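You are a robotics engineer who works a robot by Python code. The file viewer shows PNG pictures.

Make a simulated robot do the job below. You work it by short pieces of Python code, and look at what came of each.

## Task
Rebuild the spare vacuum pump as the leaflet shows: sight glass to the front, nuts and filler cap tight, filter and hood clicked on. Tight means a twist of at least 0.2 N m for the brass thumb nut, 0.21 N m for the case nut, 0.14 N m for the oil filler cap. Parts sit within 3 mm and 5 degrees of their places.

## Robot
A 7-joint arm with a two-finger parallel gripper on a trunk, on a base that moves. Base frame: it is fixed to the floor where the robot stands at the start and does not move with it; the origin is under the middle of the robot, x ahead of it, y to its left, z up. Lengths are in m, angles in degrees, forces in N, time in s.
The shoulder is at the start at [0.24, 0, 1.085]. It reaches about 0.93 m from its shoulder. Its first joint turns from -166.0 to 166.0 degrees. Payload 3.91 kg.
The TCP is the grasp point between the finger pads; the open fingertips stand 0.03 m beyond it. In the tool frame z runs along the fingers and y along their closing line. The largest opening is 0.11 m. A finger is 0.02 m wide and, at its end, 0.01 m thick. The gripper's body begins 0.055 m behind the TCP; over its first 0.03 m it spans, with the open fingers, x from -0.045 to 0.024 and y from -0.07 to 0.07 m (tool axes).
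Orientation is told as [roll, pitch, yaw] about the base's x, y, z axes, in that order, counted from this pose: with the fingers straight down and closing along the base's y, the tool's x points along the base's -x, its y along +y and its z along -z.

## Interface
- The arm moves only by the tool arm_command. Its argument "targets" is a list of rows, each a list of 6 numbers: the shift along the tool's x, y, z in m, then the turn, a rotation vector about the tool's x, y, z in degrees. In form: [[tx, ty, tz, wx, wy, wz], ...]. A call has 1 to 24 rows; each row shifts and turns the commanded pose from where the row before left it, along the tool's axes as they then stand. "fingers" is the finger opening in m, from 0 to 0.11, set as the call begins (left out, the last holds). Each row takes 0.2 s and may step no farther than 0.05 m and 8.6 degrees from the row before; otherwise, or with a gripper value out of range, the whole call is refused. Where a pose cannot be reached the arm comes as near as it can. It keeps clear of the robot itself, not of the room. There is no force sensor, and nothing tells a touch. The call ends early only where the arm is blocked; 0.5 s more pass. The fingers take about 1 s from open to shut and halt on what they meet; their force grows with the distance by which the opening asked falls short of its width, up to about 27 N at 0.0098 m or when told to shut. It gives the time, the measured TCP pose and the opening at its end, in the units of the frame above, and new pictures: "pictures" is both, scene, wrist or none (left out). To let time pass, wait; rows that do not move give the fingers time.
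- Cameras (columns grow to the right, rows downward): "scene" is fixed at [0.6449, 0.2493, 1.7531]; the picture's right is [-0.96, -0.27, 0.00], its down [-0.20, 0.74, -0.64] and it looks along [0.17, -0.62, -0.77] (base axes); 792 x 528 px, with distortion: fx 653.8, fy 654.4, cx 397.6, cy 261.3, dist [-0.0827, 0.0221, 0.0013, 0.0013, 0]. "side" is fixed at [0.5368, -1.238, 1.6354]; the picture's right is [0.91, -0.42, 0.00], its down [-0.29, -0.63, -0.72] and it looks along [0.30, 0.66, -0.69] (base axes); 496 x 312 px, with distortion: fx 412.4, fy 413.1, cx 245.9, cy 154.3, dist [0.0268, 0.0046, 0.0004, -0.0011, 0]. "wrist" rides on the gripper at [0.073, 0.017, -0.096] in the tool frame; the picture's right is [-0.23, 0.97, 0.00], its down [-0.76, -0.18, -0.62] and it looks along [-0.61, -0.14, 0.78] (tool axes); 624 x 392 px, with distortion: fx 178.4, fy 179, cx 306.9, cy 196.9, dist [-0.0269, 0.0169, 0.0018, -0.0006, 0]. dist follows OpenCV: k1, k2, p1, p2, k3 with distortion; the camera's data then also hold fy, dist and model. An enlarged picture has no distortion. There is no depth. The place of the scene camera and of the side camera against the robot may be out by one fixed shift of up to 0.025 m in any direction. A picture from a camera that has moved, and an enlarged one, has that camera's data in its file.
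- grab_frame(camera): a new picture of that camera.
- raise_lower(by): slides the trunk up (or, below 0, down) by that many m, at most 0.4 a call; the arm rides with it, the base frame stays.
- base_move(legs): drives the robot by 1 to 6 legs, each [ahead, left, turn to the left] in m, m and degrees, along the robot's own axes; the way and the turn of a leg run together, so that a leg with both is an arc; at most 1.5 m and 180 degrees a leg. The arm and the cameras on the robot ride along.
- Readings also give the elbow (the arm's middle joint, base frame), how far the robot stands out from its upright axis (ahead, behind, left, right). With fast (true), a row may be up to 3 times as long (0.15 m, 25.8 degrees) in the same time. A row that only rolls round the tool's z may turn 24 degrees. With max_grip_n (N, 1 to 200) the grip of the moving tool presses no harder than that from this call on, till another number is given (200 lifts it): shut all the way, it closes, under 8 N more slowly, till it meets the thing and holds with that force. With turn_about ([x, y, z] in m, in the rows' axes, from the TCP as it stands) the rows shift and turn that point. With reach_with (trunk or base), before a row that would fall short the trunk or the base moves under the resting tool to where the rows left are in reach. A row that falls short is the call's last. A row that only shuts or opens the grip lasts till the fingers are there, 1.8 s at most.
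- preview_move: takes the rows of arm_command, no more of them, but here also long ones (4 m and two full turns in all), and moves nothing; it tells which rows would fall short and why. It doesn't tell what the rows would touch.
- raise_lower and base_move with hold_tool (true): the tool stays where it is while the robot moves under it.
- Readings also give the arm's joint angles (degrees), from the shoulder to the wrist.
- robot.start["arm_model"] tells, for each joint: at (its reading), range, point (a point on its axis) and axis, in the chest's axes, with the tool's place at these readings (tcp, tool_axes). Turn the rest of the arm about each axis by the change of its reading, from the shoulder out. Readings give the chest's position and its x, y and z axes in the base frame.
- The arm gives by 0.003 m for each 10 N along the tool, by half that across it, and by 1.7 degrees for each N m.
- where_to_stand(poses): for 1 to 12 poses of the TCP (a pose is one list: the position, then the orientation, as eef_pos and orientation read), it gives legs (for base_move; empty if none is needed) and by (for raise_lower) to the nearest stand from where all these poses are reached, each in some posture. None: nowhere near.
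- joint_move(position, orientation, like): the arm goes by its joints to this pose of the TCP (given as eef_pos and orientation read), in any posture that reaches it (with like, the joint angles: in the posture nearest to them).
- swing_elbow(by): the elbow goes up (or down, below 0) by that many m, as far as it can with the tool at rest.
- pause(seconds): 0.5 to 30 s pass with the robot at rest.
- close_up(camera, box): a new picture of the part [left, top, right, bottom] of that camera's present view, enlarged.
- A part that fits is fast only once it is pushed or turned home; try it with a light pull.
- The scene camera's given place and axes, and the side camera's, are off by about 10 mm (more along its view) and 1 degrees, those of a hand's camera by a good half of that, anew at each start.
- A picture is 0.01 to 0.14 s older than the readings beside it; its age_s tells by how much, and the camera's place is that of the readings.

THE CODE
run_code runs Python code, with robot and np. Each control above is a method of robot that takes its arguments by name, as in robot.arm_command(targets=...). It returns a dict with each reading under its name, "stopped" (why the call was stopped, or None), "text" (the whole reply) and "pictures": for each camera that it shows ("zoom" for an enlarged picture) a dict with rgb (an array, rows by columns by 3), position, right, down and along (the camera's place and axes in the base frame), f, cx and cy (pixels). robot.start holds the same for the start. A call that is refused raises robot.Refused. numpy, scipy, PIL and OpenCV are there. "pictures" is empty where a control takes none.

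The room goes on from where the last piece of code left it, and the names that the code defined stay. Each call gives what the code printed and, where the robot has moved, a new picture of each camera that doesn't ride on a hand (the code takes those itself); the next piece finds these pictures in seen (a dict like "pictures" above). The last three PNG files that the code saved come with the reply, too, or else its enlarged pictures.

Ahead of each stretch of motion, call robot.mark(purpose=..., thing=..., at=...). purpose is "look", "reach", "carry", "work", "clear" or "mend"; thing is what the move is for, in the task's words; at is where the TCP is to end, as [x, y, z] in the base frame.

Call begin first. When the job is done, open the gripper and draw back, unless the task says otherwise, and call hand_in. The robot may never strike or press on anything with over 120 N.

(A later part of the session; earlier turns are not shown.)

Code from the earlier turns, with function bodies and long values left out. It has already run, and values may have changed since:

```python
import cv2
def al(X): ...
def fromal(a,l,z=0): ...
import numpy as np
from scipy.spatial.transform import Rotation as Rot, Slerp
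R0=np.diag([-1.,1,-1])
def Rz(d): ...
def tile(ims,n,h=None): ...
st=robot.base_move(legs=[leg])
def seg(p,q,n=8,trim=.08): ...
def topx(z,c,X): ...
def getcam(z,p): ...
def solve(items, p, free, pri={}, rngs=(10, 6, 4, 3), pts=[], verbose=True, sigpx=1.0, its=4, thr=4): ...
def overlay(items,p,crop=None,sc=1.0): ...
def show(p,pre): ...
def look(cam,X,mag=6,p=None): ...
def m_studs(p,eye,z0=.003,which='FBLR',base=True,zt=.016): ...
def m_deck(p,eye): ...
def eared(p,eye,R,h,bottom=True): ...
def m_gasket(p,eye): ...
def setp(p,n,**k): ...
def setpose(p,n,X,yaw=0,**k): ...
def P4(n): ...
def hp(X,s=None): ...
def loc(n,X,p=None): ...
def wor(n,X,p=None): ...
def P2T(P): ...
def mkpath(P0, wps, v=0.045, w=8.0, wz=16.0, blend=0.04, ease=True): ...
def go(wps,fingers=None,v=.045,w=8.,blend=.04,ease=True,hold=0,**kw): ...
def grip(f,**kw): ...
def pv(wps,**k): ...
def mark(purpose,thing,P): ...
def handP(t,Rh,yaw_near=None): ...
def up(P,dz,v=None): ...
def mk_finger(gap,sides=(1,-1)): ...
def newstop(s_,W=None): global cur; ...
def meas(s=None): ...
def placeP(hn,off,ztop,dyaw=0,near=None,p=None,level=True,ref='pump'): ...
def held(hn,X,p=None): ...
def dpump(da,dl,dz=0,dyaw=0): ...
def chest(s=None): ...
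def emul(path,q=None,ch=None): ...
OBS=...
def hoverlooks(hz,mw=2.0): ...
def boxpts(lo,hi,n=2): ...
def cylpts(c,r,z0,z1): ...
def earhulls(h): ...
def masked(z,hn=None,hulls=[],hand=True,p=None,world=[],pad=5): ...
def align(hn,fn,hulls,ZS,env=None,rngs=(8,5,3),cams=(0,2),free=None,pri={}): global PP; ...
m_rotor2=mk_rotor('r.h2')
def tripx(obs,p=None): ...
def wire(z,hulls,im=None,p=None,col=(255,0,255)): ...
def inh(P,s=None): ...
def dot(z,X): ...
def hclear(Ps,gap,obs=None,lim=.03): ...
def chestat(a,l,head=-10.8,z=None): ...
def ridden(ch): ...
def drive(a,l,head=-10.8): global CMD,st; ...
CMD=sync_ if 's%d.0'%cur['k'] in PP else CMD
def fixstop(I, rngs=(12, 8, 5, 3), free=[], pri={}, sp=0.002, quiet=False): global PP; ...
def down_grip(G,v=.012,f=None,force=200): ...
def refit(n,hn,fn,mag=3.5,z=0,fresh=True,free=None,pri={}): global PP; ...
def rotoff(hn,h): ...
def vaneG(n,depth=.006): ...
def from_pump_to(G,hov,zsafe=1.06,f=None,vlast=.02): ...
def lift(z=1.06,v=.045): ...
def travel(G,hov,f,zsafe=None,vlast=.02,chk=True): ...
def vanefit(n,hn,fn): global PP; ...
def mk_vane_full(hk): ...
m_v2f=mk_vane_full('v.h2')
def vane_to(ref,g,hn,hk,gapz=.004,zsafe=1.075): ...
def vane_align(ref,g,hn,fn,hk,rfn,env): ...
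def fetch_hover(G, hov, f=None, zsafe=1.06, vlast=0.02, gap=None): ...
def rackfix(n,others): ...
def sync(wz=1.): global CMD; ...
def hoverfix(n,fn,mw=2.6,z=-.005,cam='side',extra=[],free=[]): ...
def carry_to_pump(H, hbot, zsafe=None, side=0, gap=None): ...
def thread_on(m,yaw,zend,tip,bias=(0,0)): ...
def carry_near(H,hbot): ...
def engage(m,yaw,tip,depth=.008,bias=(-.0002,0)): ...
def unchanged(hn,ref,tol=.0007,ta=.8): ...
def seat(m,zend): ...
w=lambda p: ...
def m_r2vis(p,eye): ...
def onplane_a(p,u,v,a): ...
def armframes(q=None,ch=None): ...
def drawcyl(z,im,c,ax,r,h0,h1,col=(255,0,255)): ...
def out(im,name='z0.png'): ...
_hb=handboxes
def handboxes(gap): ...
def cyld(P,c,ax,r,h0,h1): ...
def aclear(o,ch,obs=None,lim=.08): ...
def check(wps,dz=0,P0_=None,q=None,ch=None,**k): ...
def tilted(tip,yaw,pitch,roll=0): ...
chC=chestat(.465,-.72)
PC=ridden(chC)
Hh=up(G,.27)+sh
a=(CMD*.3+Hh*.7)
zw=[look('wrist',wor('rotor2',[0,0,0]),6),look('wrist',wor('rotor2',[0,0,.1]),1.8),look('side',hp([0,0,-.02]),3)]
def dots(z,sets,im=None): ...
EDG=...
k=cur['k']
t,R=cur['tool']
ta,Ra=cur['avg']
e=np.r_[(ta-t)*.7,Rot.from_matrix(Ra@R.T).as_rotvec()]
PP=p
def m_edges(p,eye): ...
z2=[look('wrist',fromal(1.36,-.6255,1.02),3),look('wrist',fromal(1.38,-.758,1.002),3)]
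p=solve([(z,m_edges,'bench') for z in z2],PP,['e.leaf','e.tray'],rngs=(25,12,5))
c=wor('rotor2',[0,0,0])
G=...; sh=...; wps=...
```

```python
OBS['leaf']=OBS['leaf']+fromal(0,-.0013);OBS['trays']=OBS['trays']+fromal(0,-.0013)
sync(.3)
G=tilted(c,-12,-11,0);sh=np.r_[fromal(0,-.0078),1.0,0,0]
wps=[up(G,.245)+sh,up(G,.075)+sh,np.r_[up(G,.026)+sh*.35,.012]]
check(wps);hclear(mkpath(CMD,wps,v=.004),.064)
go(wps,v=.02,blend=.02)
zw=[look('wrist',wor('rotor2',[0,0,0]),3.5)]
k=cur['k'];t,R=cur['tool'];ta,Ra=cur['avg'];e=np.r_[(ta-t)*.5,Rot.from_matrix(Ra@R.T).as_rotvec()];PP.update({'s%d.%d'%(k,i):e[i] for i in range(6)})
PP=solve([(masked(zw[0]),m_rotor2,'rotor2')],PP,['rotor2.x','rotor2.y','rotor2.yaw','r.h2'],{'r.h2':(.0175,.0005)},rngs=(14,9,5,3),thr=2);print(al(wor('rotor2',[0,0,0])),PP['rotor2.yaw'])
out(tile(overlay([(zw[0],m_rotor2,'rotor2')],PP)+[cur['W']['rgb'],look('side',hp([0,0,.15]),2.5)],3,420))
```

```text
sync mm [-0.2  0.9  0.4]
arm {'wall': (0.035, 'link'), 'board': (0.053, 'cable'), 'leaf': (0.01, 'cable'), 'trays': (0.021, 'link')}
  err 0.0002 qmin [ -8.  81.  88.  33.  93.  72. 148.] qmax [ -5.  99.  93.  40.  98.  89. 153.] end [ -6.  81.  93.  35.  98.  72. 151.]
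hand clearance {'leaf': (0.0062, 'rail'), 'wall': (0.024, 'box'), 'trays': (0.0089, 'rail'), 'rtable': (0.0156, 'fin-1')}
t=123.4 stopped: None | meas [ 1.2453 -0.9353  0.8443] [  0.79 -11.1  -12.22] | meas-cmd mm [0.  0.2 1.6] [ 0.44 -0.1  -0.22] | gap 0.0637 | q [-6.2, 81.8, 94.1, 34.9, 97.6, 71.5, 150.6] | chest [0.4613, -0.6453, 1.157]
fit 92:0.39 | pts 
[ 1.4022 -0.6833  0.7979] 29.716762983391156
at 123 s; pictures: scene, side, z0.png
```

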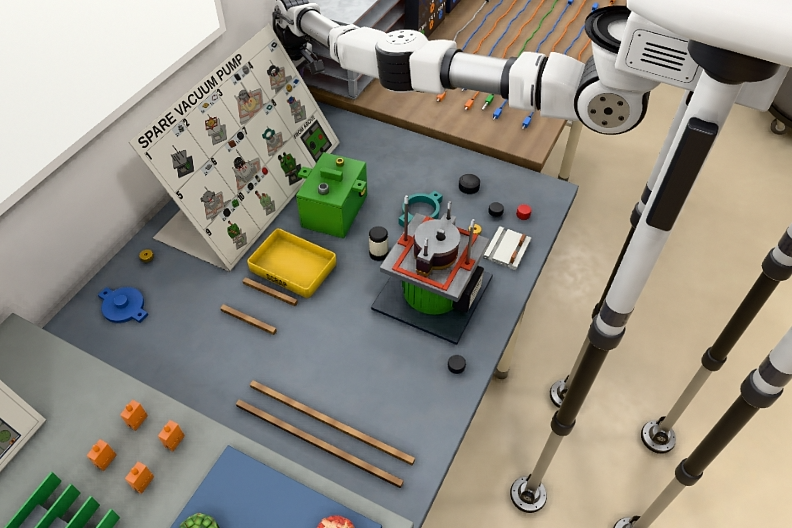

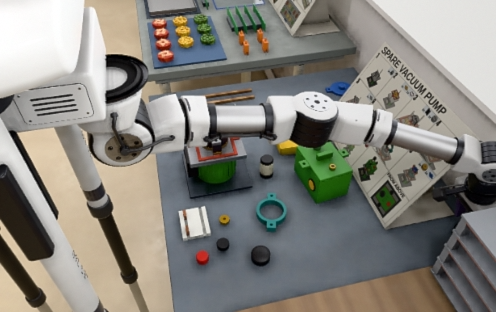

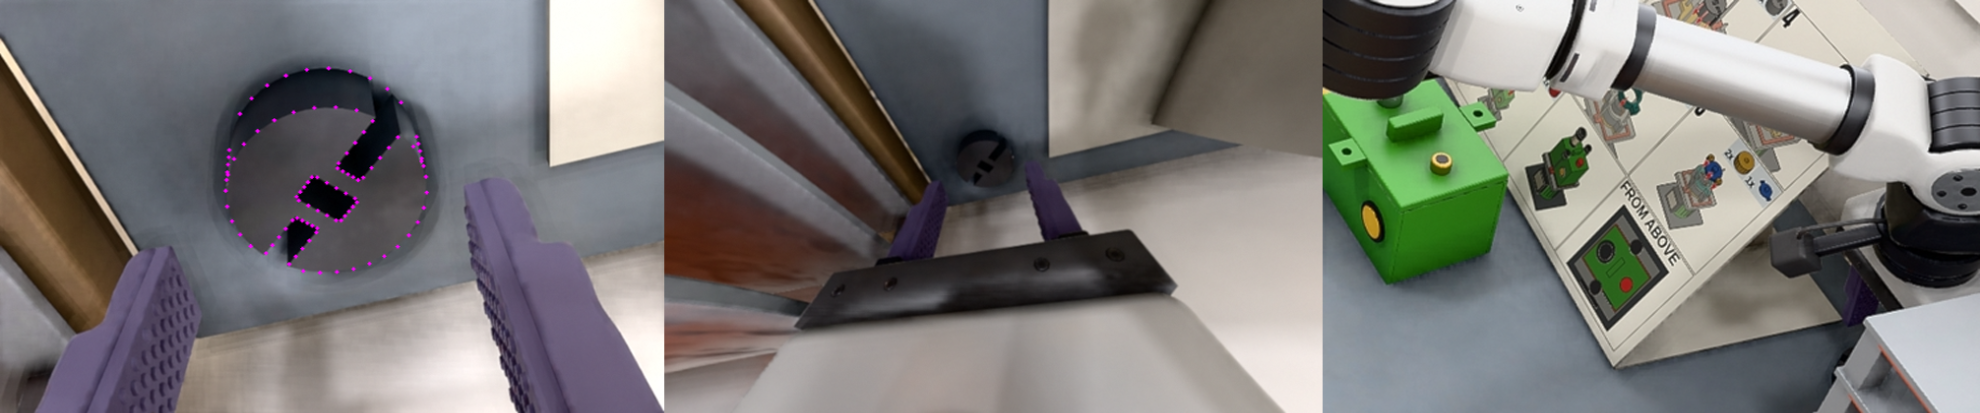

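```python
PP['r.h2']=.0175
c=wor('rotor2',[0,0,0]);c[2]=PP['table.z']+.006
G=tilted(c,-12,-11,-.3)
down_grip(G,.008)
I=refit('rotor2','h_rotor2',m_rotor2,3.5,-.005)
out(tile(overlay(I,PP),1,400))
```

```text
t=126.2 stopped: None | meas [ 1.2451 -0.9327  0.8184] [  0.23 -11.05 -12.15] | meas-cmd mm [ 1.3 -0.1  1.9] [ 0.53 -0.05 -0.15] | gap 0.047 | q [-5.5, 79.7, 94.2, 32.7, 97.5, 69.4, 152.0] | chest [0.4612, -0.6453, 1.157]
fit 76:0.15 | pts 
h_rotor2 x=0.0023 y=-0.0001 z=-0.0218 yaw=42.35 rx=7.08 ry=8.28
at 126 s; pictures: scene, side, z0.png
```

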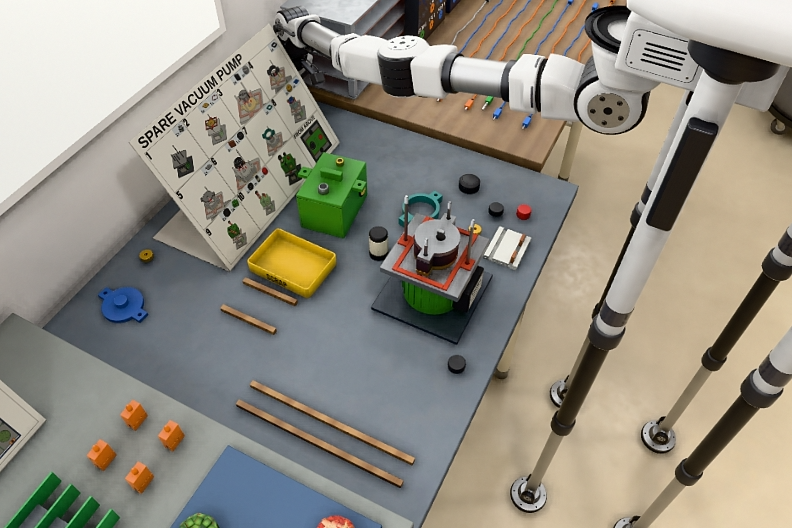

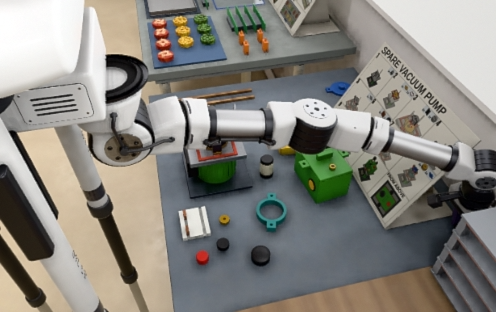

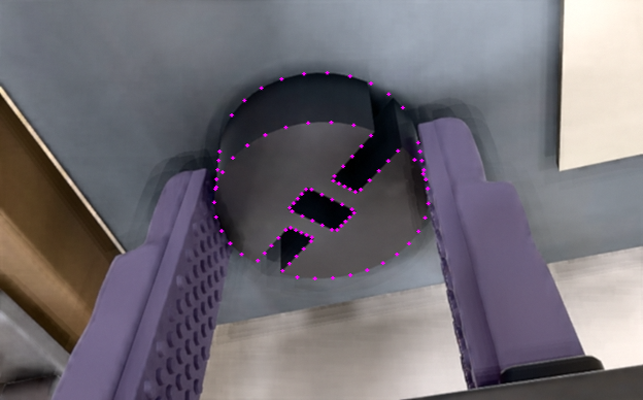

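```python
HP=placeP('h_rotor2',(-.006,0),PP['d.hs']+.0175+.005,0,near=-50);print(HP)
mark('carry','black rotor',placeP('h_rotor2',(-.006,0),.0605,0,near=-50))
G=CMD.copy();sh=np.r_[fromal(0,-.0078),1.0,0,0]
cb=al(chest()[0]-chest()[1]@[.14,0,0]);dv=fromal(.392-cb[0],-.10-cb[1])
E=HP.copy();E[:3]-=dv;E[2]=1.10
top=up(G,.285)+sh
wps=[np.r_[up(G,.02)+sh*.3,.01],np.r_[up(G,.07)+sh,.02],np.r_[top,.025],top+np.r_[fromal(-.14,-.01,.02),0,0,0],E]
check(wps,blend=.03);hclear(mkpath(CMD,wps,v=.004,blend=.03),.048)
```

```text
[  0.7753  -0.4822   0.9992   0.3063 -10.8751 -52.8409]
arm {'leaf': (0.004, 'yoke'), 'trays': (0.021, 'link'), 'wall': (0.037, 'link'), 'board': (0.05, 'cable')}
  err 0.0000 qmin [-36.  80.  66.  34.  72.  69. 107.] qmax [ -6. 106.  94. 140.  97.  94. 152.] end [-29. 106.  66. 140.  72.  90. 107.]
hand clearance {'leaf': (0.006, 'rail'), 'trays': (0.0094, 'rail'), 'wall': (0.0277, 'box'), 'rtable': (0.023, 'fin-1')}
at 126 s; pictures: none, as the robot has not moved
```

```python
go(wps,blend=.03)
assert not st['stopped']
I=refit('rotor2','h_rotor2',m_rotor2,3.5,-.005,fresh=False)
z=look('side',fromal(1.3,-.6,.93),3)
out(tile(overlay(I,PP)+[dots(z,EDG)],2,400))
```

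```text
t=132.0 stopped: None | meas [ 0.7323 -0.9281  1.1011] [  0.81 -11.02 -52.93] | meas-cmd mm [-0.4  1.2  1.1] [ 0.5  -0.14 -0.09] | gap 0.047 | q [-28.1, 105.2, 65.6, 139.9, 72.4, 90.9, 106.4] | chest [0.4612, -0.6454, 1.1572]
fit 78:0.24 | pts 
h_rotor2 x=0.0025 y=-0.0002 z=-0.0220 yaw=42.19 rx=6.94 ry=8.22
at 132 s; pictures: scene, side, z0.png
```

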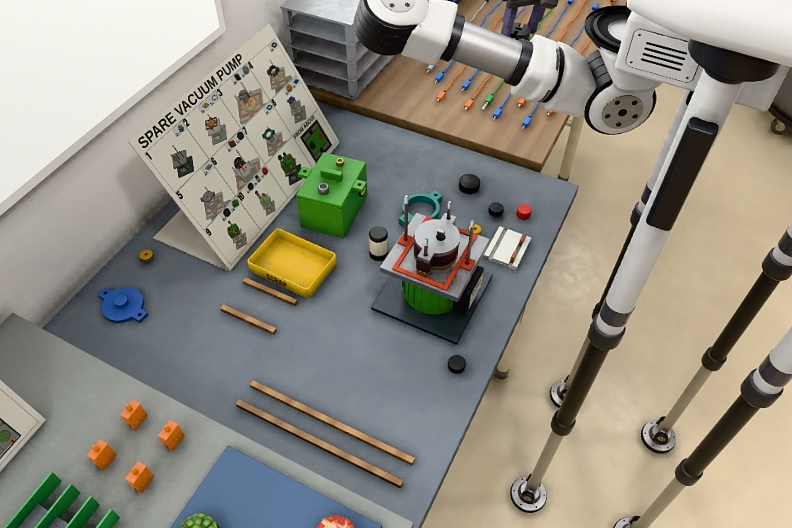

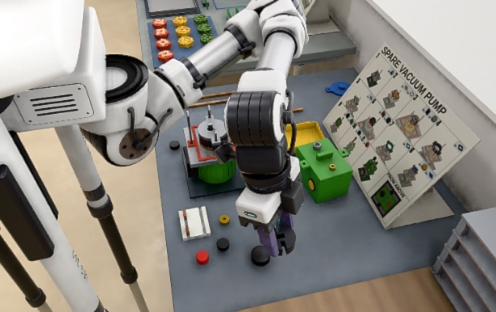

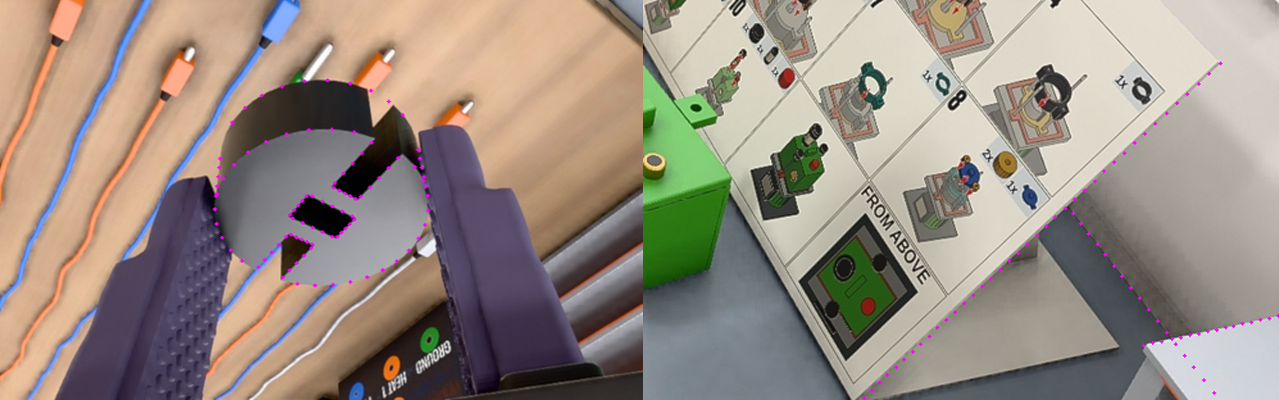

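```python
CMD[3]+=.35;CMD[4]-=.1
drive(.392,-.10)
assert not st['stopped']
d=meas()-CMD;CMD[:3]+=d[:3]*.6
HP=placeP('h_rotor2',(-.006,0),PP['d.hs']+.0175+.006,0,near=-50)
wps=[up(HP,.06),up(HP,.012,.02),up(HP,0,.006)];check(wps);hclear(mkpath(CMD,wps,v=.005),.047);go(wps,blend=.02)
ENV2=[(lambda p,e:m_studs(p,e,.045,'LR',base=False)+m_studs(p,e,.007,'FB',base=False)+m_deck(p,e),'pump'),(m_gasket,'gasketP'),(lambda p,e:eared(p,e,p['d.R'],.008,False),'greyP')]
RH2=[cylpts((0,0),.0245,0,-.0175)]
def rotlooks(): return hoverlooks(.08,2.2)+[look('side',wor('pump',[-.006,0,.065]),6),look('scene',wor('pump',[-.006,0,.065]),6)]
ZS=rotlooks();I=align('h_rotor2',m_rotor2,RH2,ZS,ENV2,cams=(0,3),rngs=(12,8,5,3));b,yaw,tl=rotoff('h_rotor2',.0175)
out(tile(overlay([(ZS[i],f,n) for i in(0,3,4) for f,n in[(m_rotor2,'h_rotor2')]+ENV2],PP),3,420))
```

```text
t=136.1 stopped: None | meas [ 0.7771 -0.477   1.1006] [  0.76 -10.83 -52.47] | meas-cmd mm [-0.2  0.1  2.3] [ 0.12  0.13 -0.07] | gap 0.047 | q [-28.0, 105.2, 65.7, 139.8, 72.4, 90.8, 106.4] | chest [0.5037, -0.1952, 1.1556]
robot at [ 0.3914 -0.0982  1.1556] [0.368, -0.1695, -10.5] [0.635, 0.34, 0.34, 0.34]
arm {}
  err 0.0000 qmin [-27. 100.  69. 141.  76.  83. 102.] qmax [-26. 104.  83. 145.  89.  89. 105.] end [-26. 100.  83. 145.  89.  83. 102.]
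hand clearance {'studs': (0.0101, 'tip+1'), 'shaft': (0.0223, 'tip-1')}
t=137.7 stopped: None | meas [ 0.7754 -0.4809  1.0029] [  0.29 -10.72 -52.85] | meas-cmd mm [0.2 1.1 2.5] [-0.05  0.02 -0.15] | gap 0.047 | q [-26.1, 100.2, 83.3, 144.7, 89.2, 83.3, 102.5] | chest [0.5036, -0.1947, 1.1556]
fit 76:0.32 51:0.09 80:0.24 68:0.48 35:0.27 40:0.28 | pts 
h_rotor2 x=0.0021 y=-0.0001 z=-0.0215 yaw=42.53 rx=6.89 ry=8.72
s67 0=0.0001 1=0.0019 2=0.0018 3=0.0014 4=0.0023 5=-0.0022
bottom [-6.84  2.27 66.44] yaw 0.15 tilt [0.67 0.04]
at 138 s; pictures: scene, side, z0.png
```

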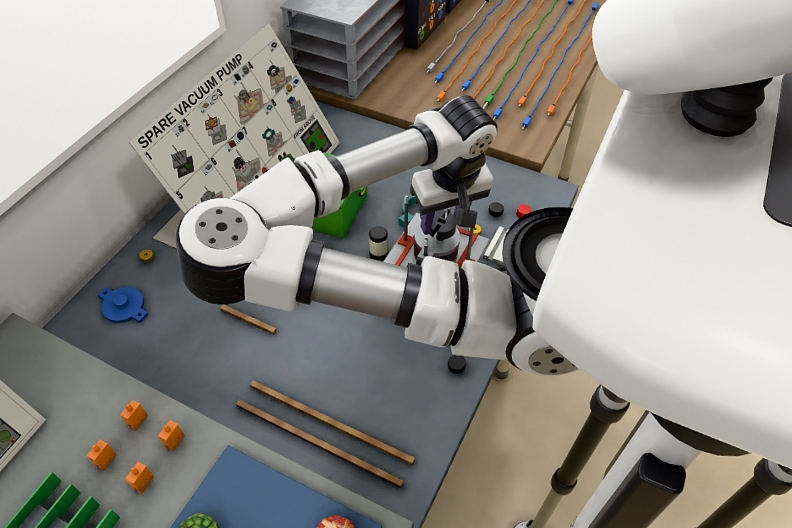

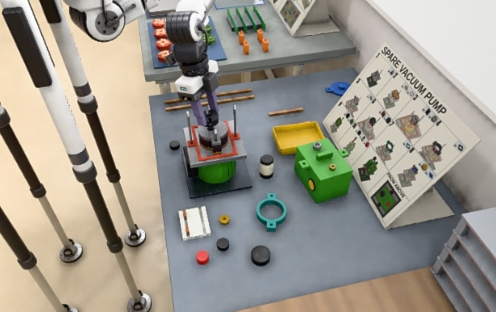

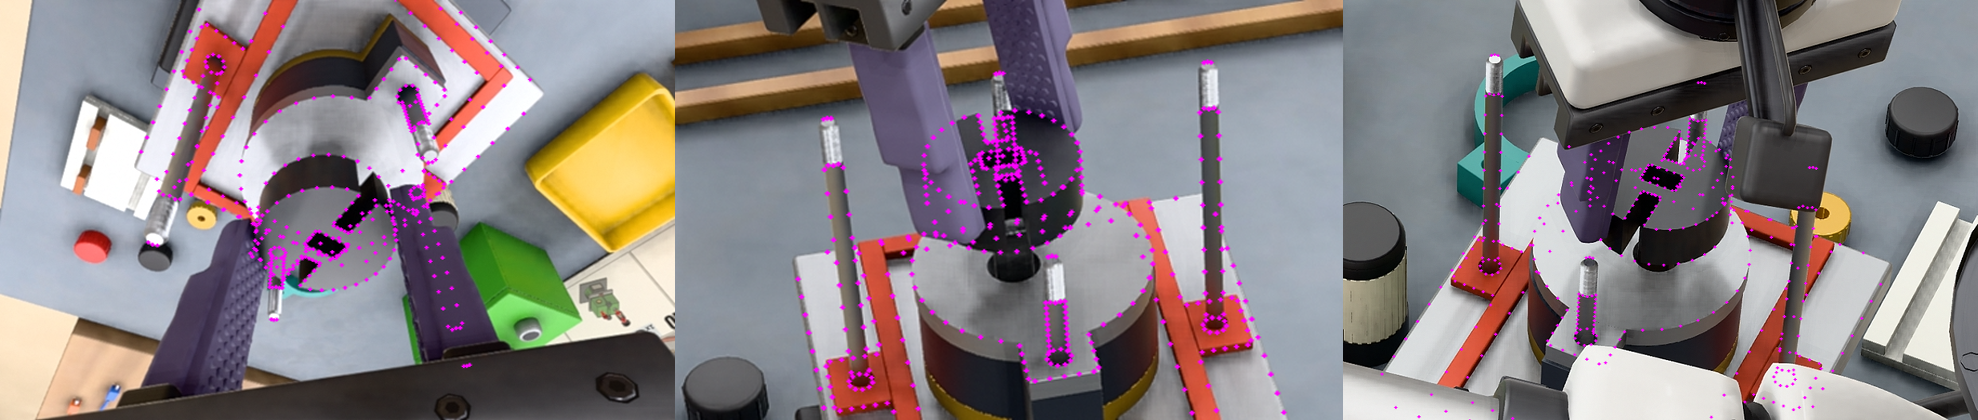

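```python
def corrected(hn,Xloc,target,yaw,tl):
    # turn about the part's point so that it is level and square, and bring that point to the target (pump frame)
    X=held(hn,Xloc);t,R=P2T(CMD);Ry=Rz(PP['pump.yaw']);dR=Rot.from_rotvec(Ry@np.radians([tl[1],-tl[0],-yaw])).as_matrix()
    return handP(wor('pump',target)+dR@(t-X),dR@R@R0.T)
sync();H=corrected('h_rotor2',[0,0,-.0175],[-.006,0,.0603],yaw,tl*.7);print(H-CMD);pv([up(H,-.018)])
go([H],v=.003,ease=False)
ZS=rotlooks();I=align('h_rotor2',m_rotor2,RH2,ZS,ENV2,cams=(0,3,4));b,yaw,tl=rotoff('h_rotor2',.0175)
out(tile(overlay([(ZS[i],f,n) for i in(3,4) for f,n in[(m_rotor2,'h_rotor2')]],PP),3,360))
```

```text
sync mm [0.1 1.9 1.8]
[ 0.0001 -0.0023 -0.0062  0.3401 -0.3324 -0.2122]
1 rows; every row is in reach
t=138.8 stopped: None | meas [ 0.7749 -0.4835  0.995 ] [  0.76 -10.89 -52.82] | meas-cmd mm [-0.5 -1.1 -1.1] [0.08 0.19 0.09] | gap 0.047 | q [-25.3, 100.2, 84.7, 144.6, 90.6, 83.1, 101.8] | chest [0.5036, -0.1948, 1.1556]
fit 73:0.35 54:0.10 65:0.13 82:0.36 61:0.56 34:0.26 40:0.34 33:0.59 | pts 
h_rotor2 x=0.0022 y=-0.0001 z=-0.0217 yaw=42.53 rx=7.12 ry=8.31
s68 0=-0.0003 1=0.0001 2=0.0004 3=0.0037 4=0.0020 5=-0.0013
bottom [-6.13  0.14 60.52] yaw 0.10 tilt [-0.19 -0.34]
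at 139 s; pictures: scene, side, z0.png
```

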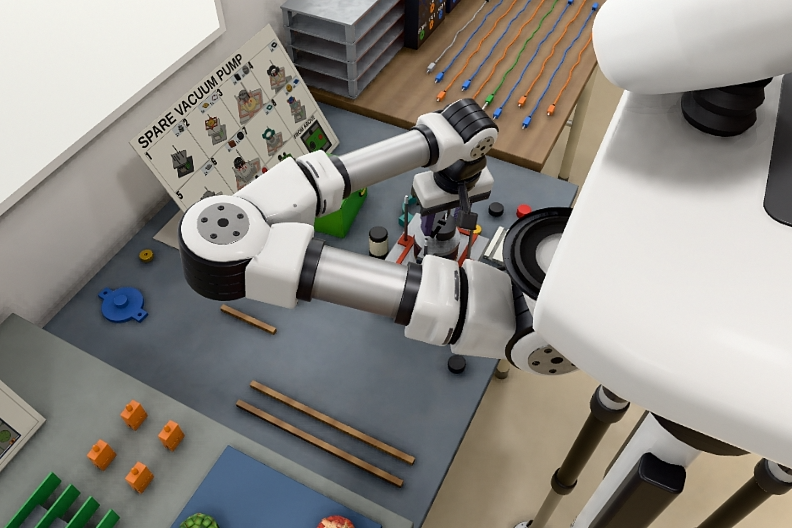

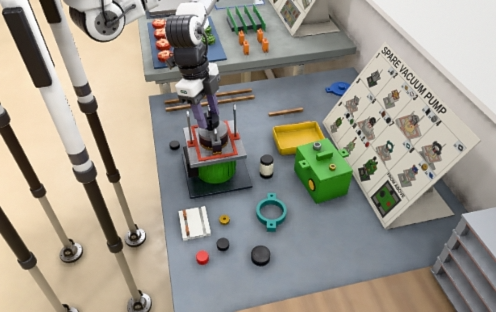

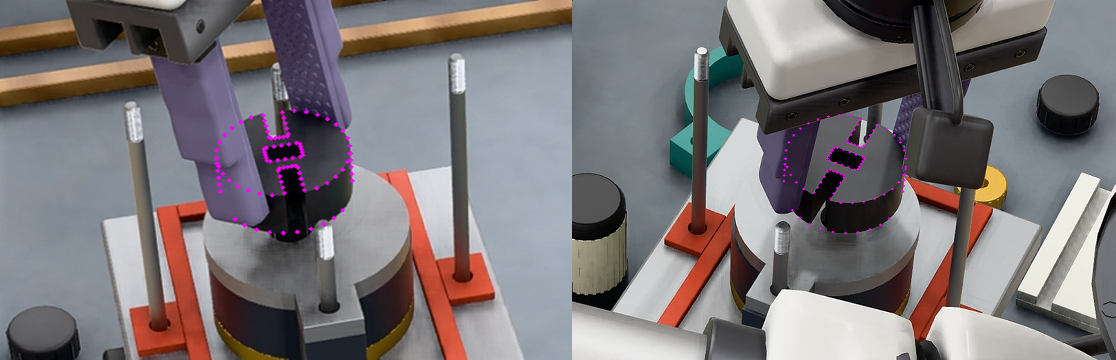

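```python
ref=dict(PP);sync();H=CMD+dpump(-.006-b[0],-b[1]);go([up(H,-.001,.002),up(H,-.008,.003)],blend=0,ease=False)
ZS=rotlooks();I=align('h_rotor2',m_rotor2,RH2,ZS,ENV2,cams=(0,3,4));b,yaw,tl=rotoff('h_rotor2',.0175)
if unchanged('h_rotor2',ref) and b[2]<.054:
    sync();go([CMD+dpump((-.006-b[0])*.7,-b[1]*.7,-(b[2]-.0430))],v=.004)
    ZS=rotlooks();I=align('h_rotor2',m_rotor2,RH2,ZS,ENV2,cams=(0,3,4));b,yaw,tl=rotoff('h_rotor2',.0175)
hclear([CMD],.057,['studs'])
out(tile(overlay([(ZS[i],f,n) for i in(0,3) for f,n in[(m_rotor2,'h_rotor2')]],PP),3,360))
```

```text
sync mm [-0.3  0.1  0.4]
t=139.7 stopped: None | meas [ 0.7746 -0.4836  0.9875] [  0.73 -10.96 -52.86] | meas-cmd mm [-0.6 -1.1 -0.9] [0.05 0.11 0.05] | gap 0.047 | q [-25.1, 99.8, 86.3, 144.7, 92.2, 82.5, 101.5] | chest [0.5036, -0.1947, 1.1556]
fit 76:0.34 53:0.09 62:0.13 82:0.28 57:0.49 34:0.38 40:0.28 33:0.55 | pts 
h_rotor2 x=0.0023 y=-0.0001 z=-0.0217 yaw=42.49 rx=7.17 ry=8.28
s69 0=0.0002 1=0.0002 2=-0.0005 3=0.0036 4=0.0028 5=-0.0006
bottom [-5.84  0.16 51.98] yaw 0.11 tilt [-0.18 -0.39]
in-hand change [0.0001 0.     0.0001 0.0369 0.0532 0.0328] True
sync mm [ 0.2  0.2 -0.5]
t=140.8 stopped: None | meas [ 0.7755 -0.4833  0.9782] [  0.84 -10.78 -53.  ] | meas-cmd mm [ 0.3 -0.9 -0.8] [ 0.16  0.3  -0.1 ] | gap 0.047 | q [-24.9, 99.3, 88.0, 144.9, 93.9, 82.0, 101.2] | chest [0.5037, -0.1948, 1.1556]
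fit 76:0.28 57:0.15 65:0.16 82:0.33 49:0.56 38:0.32 39:0.34 30:0.62 | pts 
h_rotor2 x=0.0022 y=-0.0002 z=-0.0218 yaw=42.40 rx=7.01 ry=8.42
s70 0=0.0002 1=0.0004 2=0.0003 3=0.0038 4=0.0022 5=0.0002
bottom [-5.86  0.48 43.25] yaw 0.05 tilt [-0.08 -0.26]
hand clearance {'studs': (0.0053, 'fin+1')}
at 141 s; pictures: scene, side, z0.png
```

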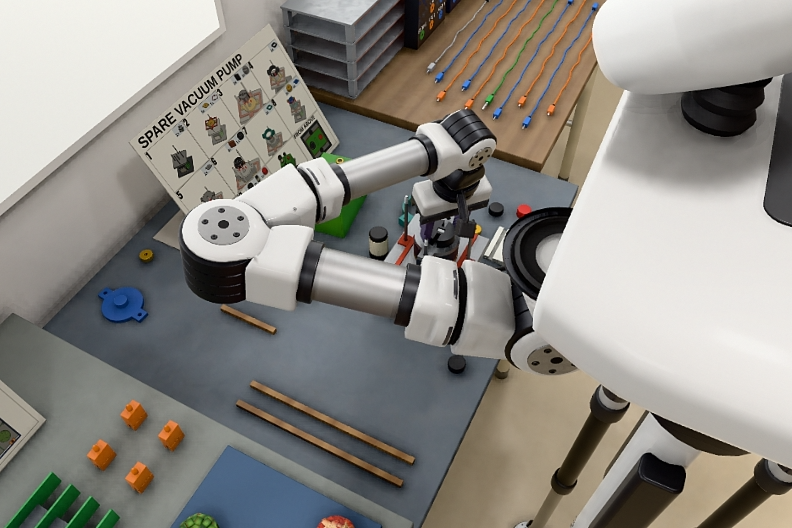

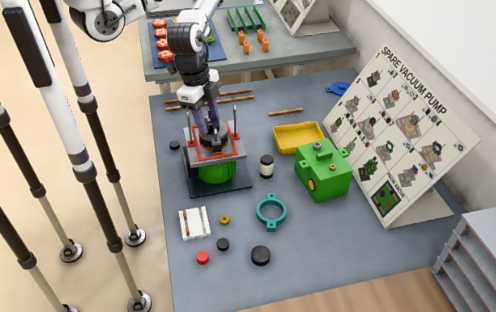

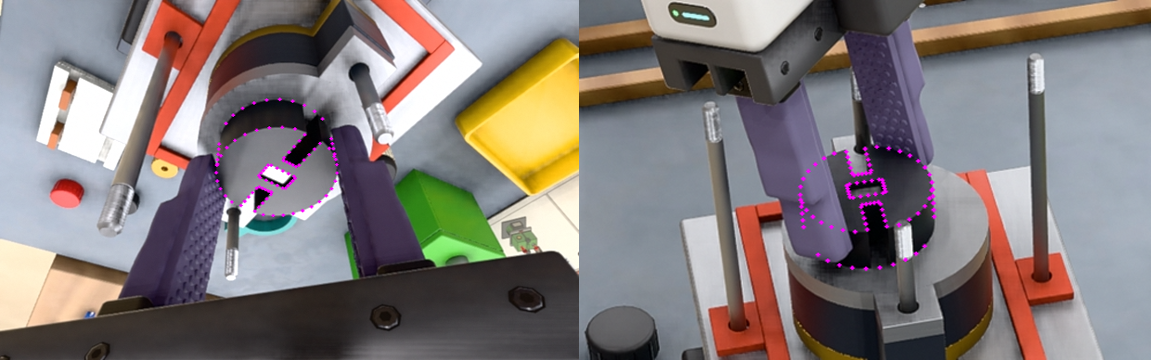

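```python
mark('clear','black rotor',np.r_[CMD[:2],1.06])
grip(.056)
setpose(PP,'rotor2P',wor('pump',[-.0058,.0003,.0605]),PP['pump.yaw'],rx=0,ry=0)
ZR=[look('wrist',wor('pump',[-.006,0,.06]),3.2),look('side',wor('pump',[-.006,0,.06]),6)]
I=[(masked(z),m_rotor2,'rotor2P') for z in ZR];c=wor('rotor2P',[0,0,0])
fixstop(I+[(masked(ZR[0],world=[cylpts(c,.025,c[2],c[2]-.0175)]),f,n) for f,n in ENV2],free=P4('rotor2P'),rngs=(6,4,3))
print(np.round(loc('pump',wor('rotor2P',[0,0,0]))*1e3,2),PP['rotor2P.yaw']-PP['pump.yaw'])
lift(1.065)
G=vaneG('vb_l');mark('reach','brown vane',G)
m=CMD*.3+G*.7;m[2]=1.065;m[3:5]=0;b=G.copy();b[2]=1.0;wps=[m,b,up(G,.04),up(G,.016,.02)]
check(wps);hclear(mkpath(CMD,wps,v=.008,blend=.04),.056)
go(wps,fingers=.020,blend=.04)
rackfix('vb_l',['vb_r','vb_l'])
```

```text
t=141.5 stopped: None | meas [ 0.7755 -0.4833  0.9782] [  0.83 -10.78 -52.95] | meas-cmd mm [ 0.3 -0.9 -0.8] [ 0.15  0.29 -0.05] | gap 0.056 | q [-24.9, 99.3, 88.0, 144.9, 93.9, 82.0, 101.2] | chest [0.5033, -0.1941, 1.1587]
fit 93:0.19 70:0.18 82:0.30 21:1.13 37:0.26 | pts 
[-5.84  0.33 60.51] 0.09596256516771362
arm {'deck': (0.066, 'link')}
  err 0.0000 qmin [-25. 105.  73. 122.  64.  53. -46.] qmax [ 22. 122. 122. 141.  88.  87. 100.] end [ 22. 110. 122. 122.  88.  53. -46.]
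hand clearance {'studs': (0.0259, 'tip+1'), 'deck': (0.0279, 'box')}
t=147.2 stopped: None | meas [ 0.6559 -0.607   0.8423] [ 0.21  0.05 78.96] | meas-cmd mm [ 0.5 -0.5 -1. ] [ 0.21  0.05 -0.34] | gap 0.0199 | q [14.8, 97.2, 112.1, 121.3, 95.2, 67.3, -45.1] | chest [0.5033, -0.1942, 1.1588]
fit 31:0.63 29:0.71 31:0.76 45:0.48 | pts 
s73 0=0.0011 1=0.0008 2=-0.0003 3=0.0001 4=0.0040 5=-0.0063
at 147 s; pictures: scene, side, z0.png
```

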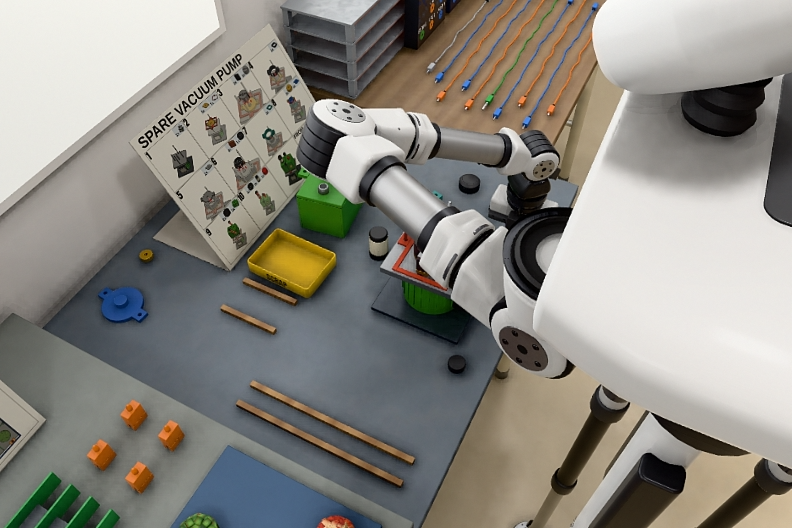

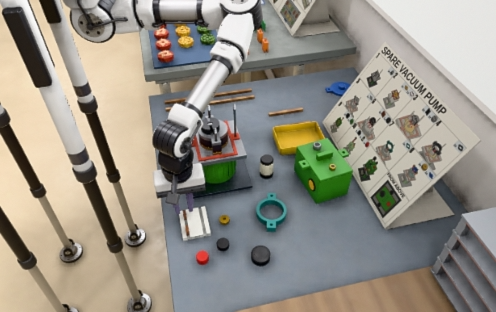

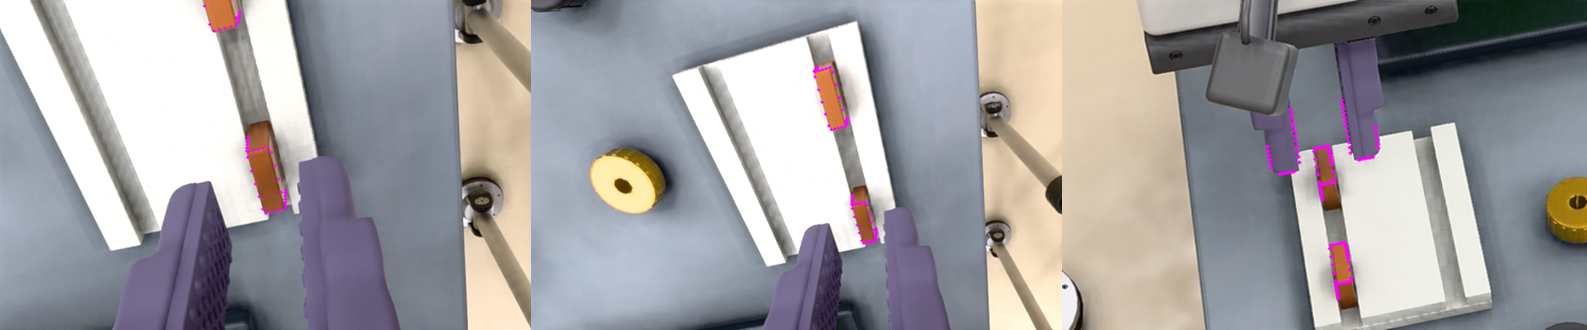

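```python
sync(.5);G=vaneG('vb_l',.0058)
down_grip(G,.008,force=12)
I=vanefit('vb_l','h_v',m_v2f);im0=overlay(I,PP)
assert .004<cur['gap']<.007
mark('carry','brown vane',placeP('h_v',(0,.0186),.007,0,level=False,ref='rotor2P'))
vane_to('rotor2P',1,'h_v','v.h2',zsafe=1.07)
def vane_align(ref,g,hn,fn,hk,rfn,env):
    X=held(hn,[0,0,-PP[hk]]);ZS=[look('wrist',wor(ref,[0,0,-.01]),2.2),look('wrist',X,5.5),look('side',X,6),look('scene',X,6)]
    VH=[boxpts([-.0032,-.0095,-PP[hk]],[.0032,.0095,0])]
    c=wor(ref,[0,0,0]);rot=[cylpts(c,.0245,c[2],c[2]-PP[hk])]
    I=[(masked(z,hn,VH),rfn,ref) for z in ZS[:2]]+[(masked(ZS[0],hn,VH,world=rot),f,n) for f,n in env]+[(ZS[2],mk_finger(cur['gap']),'h_f',.4)]
    fixstop(I,rngs=(10,6,4,3));show(PP,'s%d'%cur['k'])
    b=loc(ref,held(hn,[0,0,-PP[hk]]));d=loc(ref,held(hn,[.01,0,-PP[hk]]))-b;yaw=(np.degrees(np.arctan2(d[1],d[0]))+90)%180-90;print('vane bottom in rotor frame',np.round(b*1e3,2),'yaw %.2f'%yaw)
    out(tile(overlay([(z,f,n) for z in ZS[1:] for f,n in((fn,hn),(rfn,ref))],PP),3,400));return b,yaw
b,yaw=vane_align('rotor2P',1,'h_v',m_v2f,'v.h2',m_rotor2,ENV2)
```

```text
sync mm [ 1.1  0.8 -0.1]
t=149.3 stopped: None | meas [ 0.6537 -0.6071  0.8273] [-0.13 -0.26 79.33] | meas-cmd mm [-1.6 -0.6 -0.2] [-0.13 -0.26  0.03] | gap 0.0049 | q [15.8, 95.9, 113.8, 120.5, 97.1, 66.8, -46.3] | chest [0.5033, -0.1941, 1.1588]
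fit 14:0.15 | pts 
h_v x=-0.0005 y=0.0000 z=-0.0242 yaw=-90.00 rx=0.00 ry=0.00
arm {'studs': (0.06, 'fore2'), 'deck': (0.058, 'link')}
  err 0.0000 qmin [-28.  96.  76. 121.  66.  67. -46.] qmax [ 15. 112. 113. 139.  97.  86. -20.] end [-27. 105.  86. 139.  77.  81. -21.]
hand clearance {'deck': (0.0279, 'box'), 'studs': (0.0129, 'tip-1'), 'shaft': (0.0186, 'tip-1')}
t=152.6 stopped: None | meas [ 0.7825 -0.4696  1.0039] [-0.06 -0.08 78.82] | meas-cmd mm [-0.5 -1.4  0.5] [-0.06 -0.08 -0.31] | gap 0.0051 | q [-26.1, 100.8, 84.1, 138.9, 78.4, 85.9, -22.3] | chest [0.5033, -0.1942, 1.1589]
fit 73:0.25 49:0.36 108:0.54 84:0.74 43:0.25 46:0.98 | pts 
s76 0=-0.0009 1=-0.0006 2=0.0004 3=0.0007 4=0.0007 5=-0.0046
vane bottom in rotor frame [-0.79 17.88  4.4 ] yaw -0.27
at 153 s; pictures: scene, side, z0.png
```

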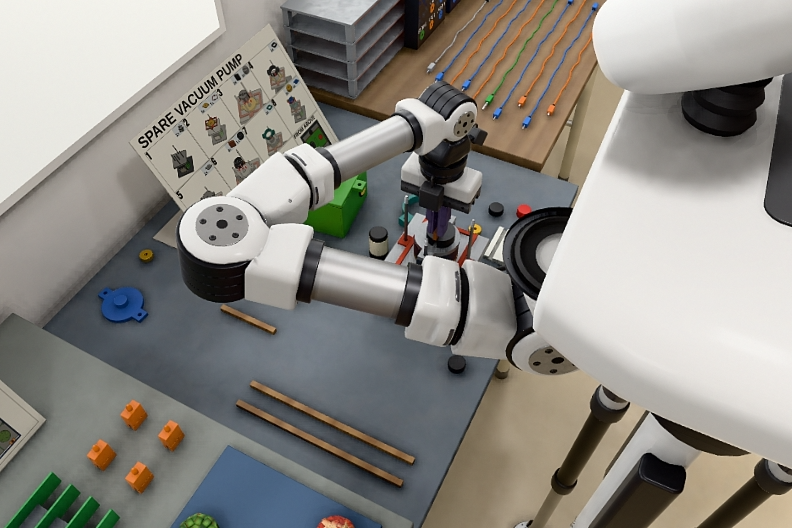

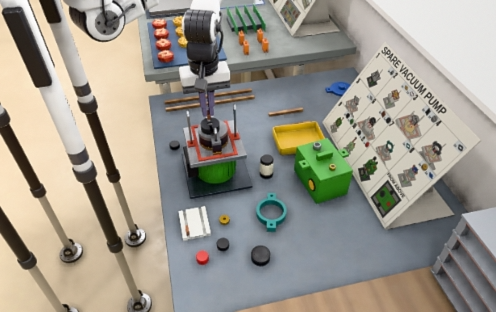

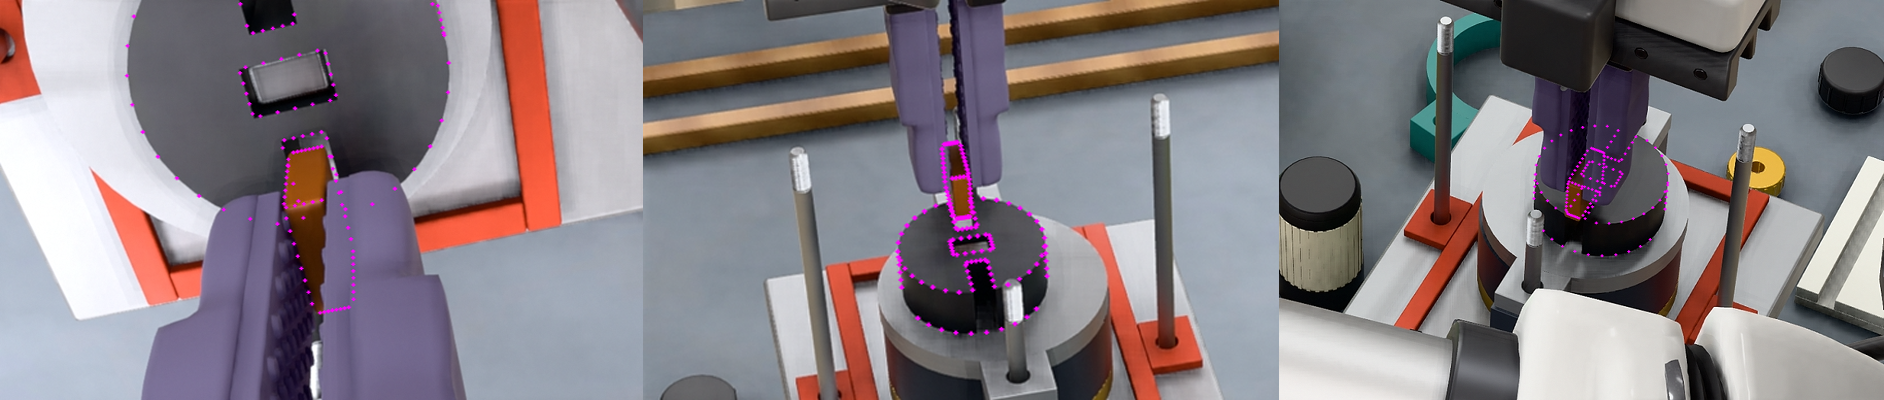

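```python
def vane_in(ref,g,b,yaw,hk,fn,rfn,env,rad=.0185):
    if abs(b[0])>.0004 or abs(b[1]-g*rad)>.0006:
        sync();go([CMD+dpump(-b[0],g*rad-b[1],-(b[2]-.0015),-yaw)],v=.0015,ease=False)
        b,yaw=vane_align(ref,g,'h_v',fn,hk,rfn,env)
    sync();H=CMD+dpump(-b[0],g*rad-b[1],0,0)
    go([up(H,-max(b[2]-.001,.0003),.002),up(H,-b[2]-.004,.003)],blend=0,ease=False)
    return vane_align(ref,g,'h_v',fn,hk,rfn,env)
b,yaw=vane_in('rotor2P',1,b,yaw,'v.h2',m_v2f,m_rotor2,ENV2)
```

```text
sync mm [-0.9 -0.6  0.4]
t=153.5 stopped: None | meas [ 0.7827 -0.4691  1.0003] [ 0.04 -0.03 79.32] | meas-cmd mm [-0.3 -0.7 -0.5] [ 0.04 -0.03 -0.07] | gap 0.0051 | q [-26.1, 100.1, 84.4, 139.0, 79.1, 86.2, -22.8] | chest [0.5033, -0.1941, 1.1587]
fit 73:0.28 50:0.37 106:0.52 83:0.86 44:0.30 45:1.02 | pts 
s77 0=-0.0002 1=0.0002 2=-0.0003 3=0.0003 4=0.0020 5=-0.0008
vane bottom in rotor frame [-0.29 18.59  1.24] yaw 0.22
sync mm [-0.2  0.2 -0.3]
t=154.2 stopped: None | meas [ 0.7832 -0.4689  0.9952] [ 0.02  0.02 79.31] | meas-cmd mm [ 0.1 -0.6 -0.1] [ 0.02  0.02 -0.08] | gap 0.0051 | q [-26.1, 99.8, 85.2, 139.1, 80.0, 85.8, -22.9] | chest [0.5033, -0.1942, 1.1587]
fit 73:0.20 48:0.62 106:0.43 79:0.78 44:0.26 46:0.90 | pts 
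s78 0=0.0001 1=0.0000 2=0.0006 3=-0.0007 4=0.0016 5=-0.0010
vane bottom in rotor frame [ 0.15 18.52 -3.42] yaw 0.21
at 154 s; pictures: scene, side, z0.png
```

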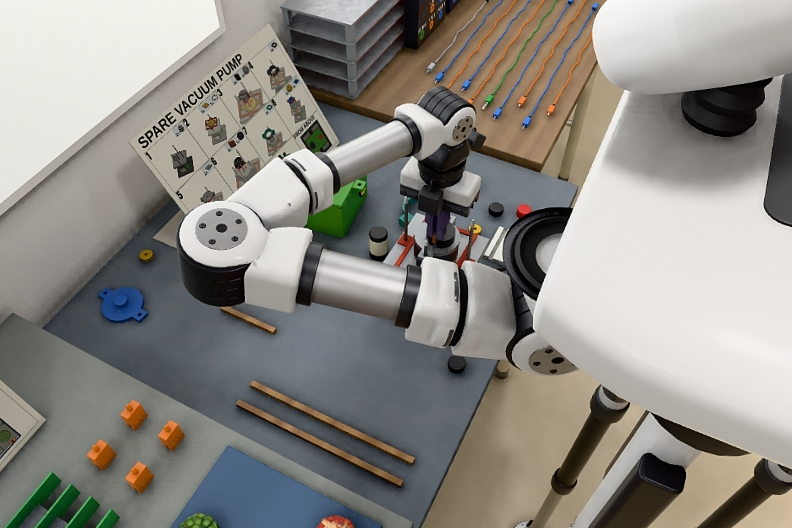

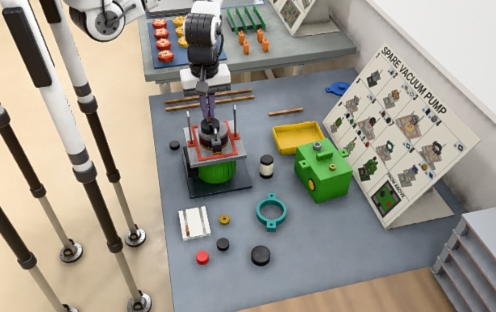

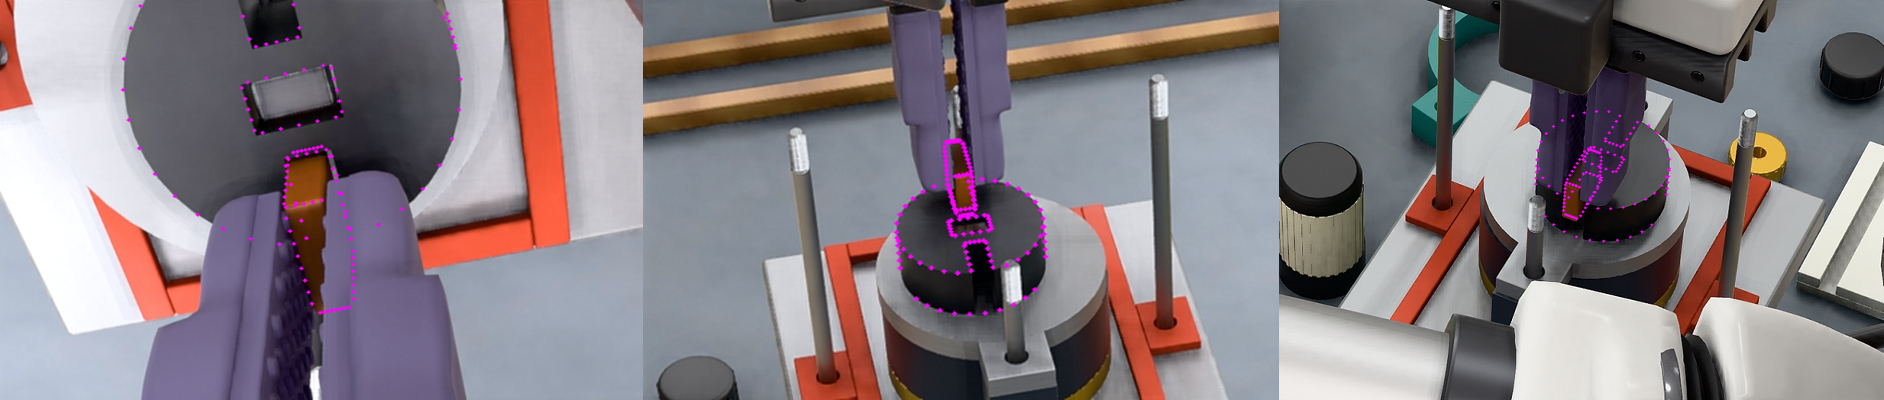

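```python
def vane_finish(b,hk,g,name,ref,fn):
    sync();go([CMD+dpump(-b[0]*.7,0,-(b[2]+PP[hk]-(.03+PP['h_v.z'])-.0008))],v=.004)
    mark('clear','brown vane',np.r_[CMD[:2],1.06]);grip(.018)
    X=wor(ref,[0,g*.018,0]);ZS=[look('wrist',X,5),look('scene' if g>0 else 'side',X,6)]
    setpose(PP,name,wor(ref,[0,g*.0186,-.0003]),PP[ref+'.yaw'],rx=0,ry=0)
    return overlay([(z,fn,name) for z in ZS],PP,crop=60,sc=2)
im0=vane_finish(b,'v.h2',1,'v2L','rotor2P',m_v2f)
G=vaneG('vb_r');mark('reach','brown vane',G)
fetch_hover(G,.016)
rackfix('vb_r',['vb_r']);out(tile(im0,2,300),'z1.png')
```

```text
sync mm [0.1 0.  0.6]
t=154.9 stopped: None | meas [ 0.783  -0.469   0.9877] [ 0.03 -0.03 79.3 ] | meas-cmd mm [-0.1 -0.7 -1.2] [ 0.03 -0.03 -0.09] | gap 0.0051 | q [-26.0, 99.4, 86.5, 139.2, 81.2, 85.3, -23.0] | chest [0.5033, -0.1941, 1.1587]
t=155.7 stopped: None | meas [ 0.7829 -0.469   0.9878] [ 0.02 -0.02 79.3 ] | meas-cmd mm [-0.2 -0.7 -1.1] [ 0.02 -0.02 -0.09] | gap 0.0182 | q [-26.0, 99.4, 86.5, 139.2, 81.2, 85.3, -23.0] | chest [0.5033, -0.1942, 1.1587]
arm {'studs': (0.066, 'fore2')}
  err 0.0000 qmin [-27.  94.  76. 113.  70.  71. -42.] qmax [ 20. 108. 109. 139.  94.  90. -22.] end [ 20.  94. 109. 113.  94.  71. -42.]
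hand clearance {'studs': (0.013, 'fin-1'), 'shaft': (0.0095, 'tip+1')}
t=158.5 stopped: None | meas [ 0.6465 -0.6536  0.8427] [-0.3  -0.03 78.87] | meas-cmd mm [ 0.3 -0.1 -0.6] [-0.3  -0.03 -0.16] | gap 0.0182 | q [19.8, 93.7, 109.1, 112.9, 94.3, 71.3, -42.1] | chest [0.5034, -0.1946, 1.1551]
fit 32:0.46 31:0.57 45:0.56 | pts 
s81 0=0.0003 1=0.0017 2=-0.0006 3=-0.0003 4=-0.0051 5=-0.0028
at 159 s; pictures: scene, side, z0.png, z1.png
```

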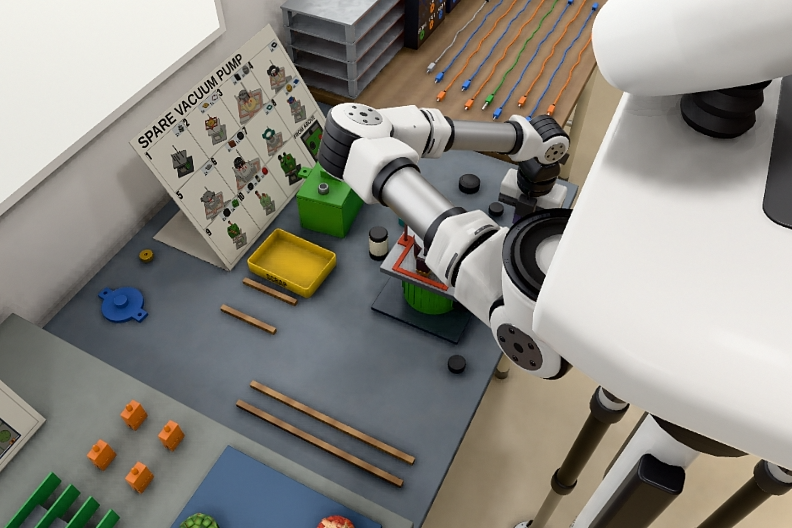

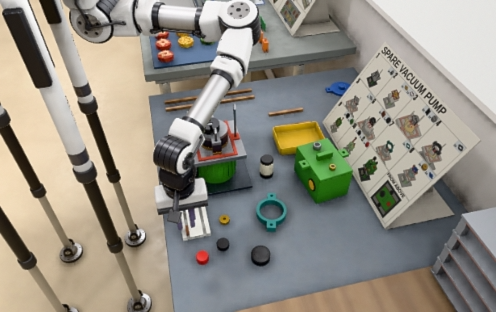

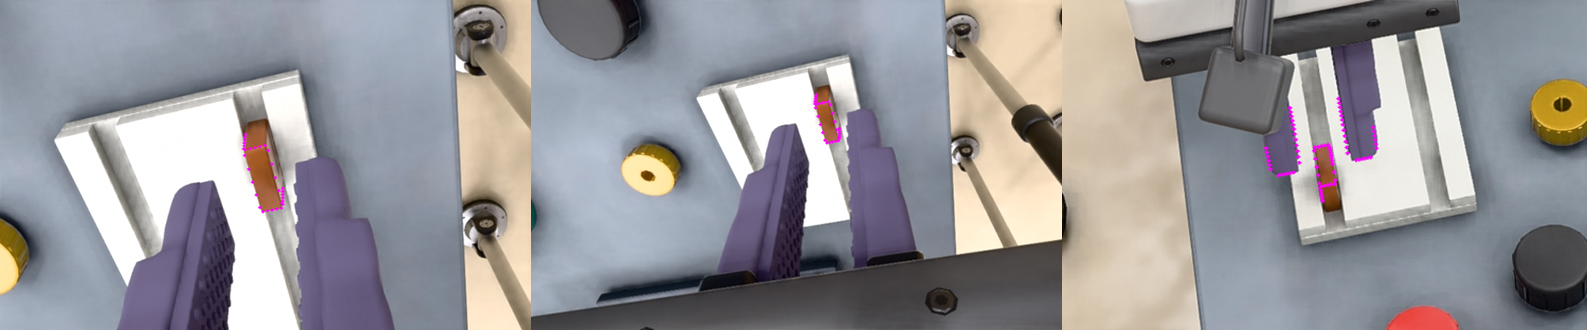

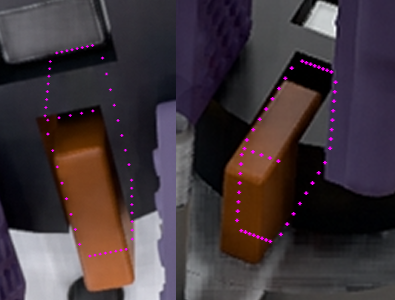

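```python
X=wor('rotor2P',[0,.018,0]);ZS=[look('side',X,6),look('scene',X,6)]
out(tile(overlay([(z,m_v2f,'v2L') for z in ZS],PP,crop=120,sc=2),2,400))
```

```text
at 159 s; pictures: z0.png
```

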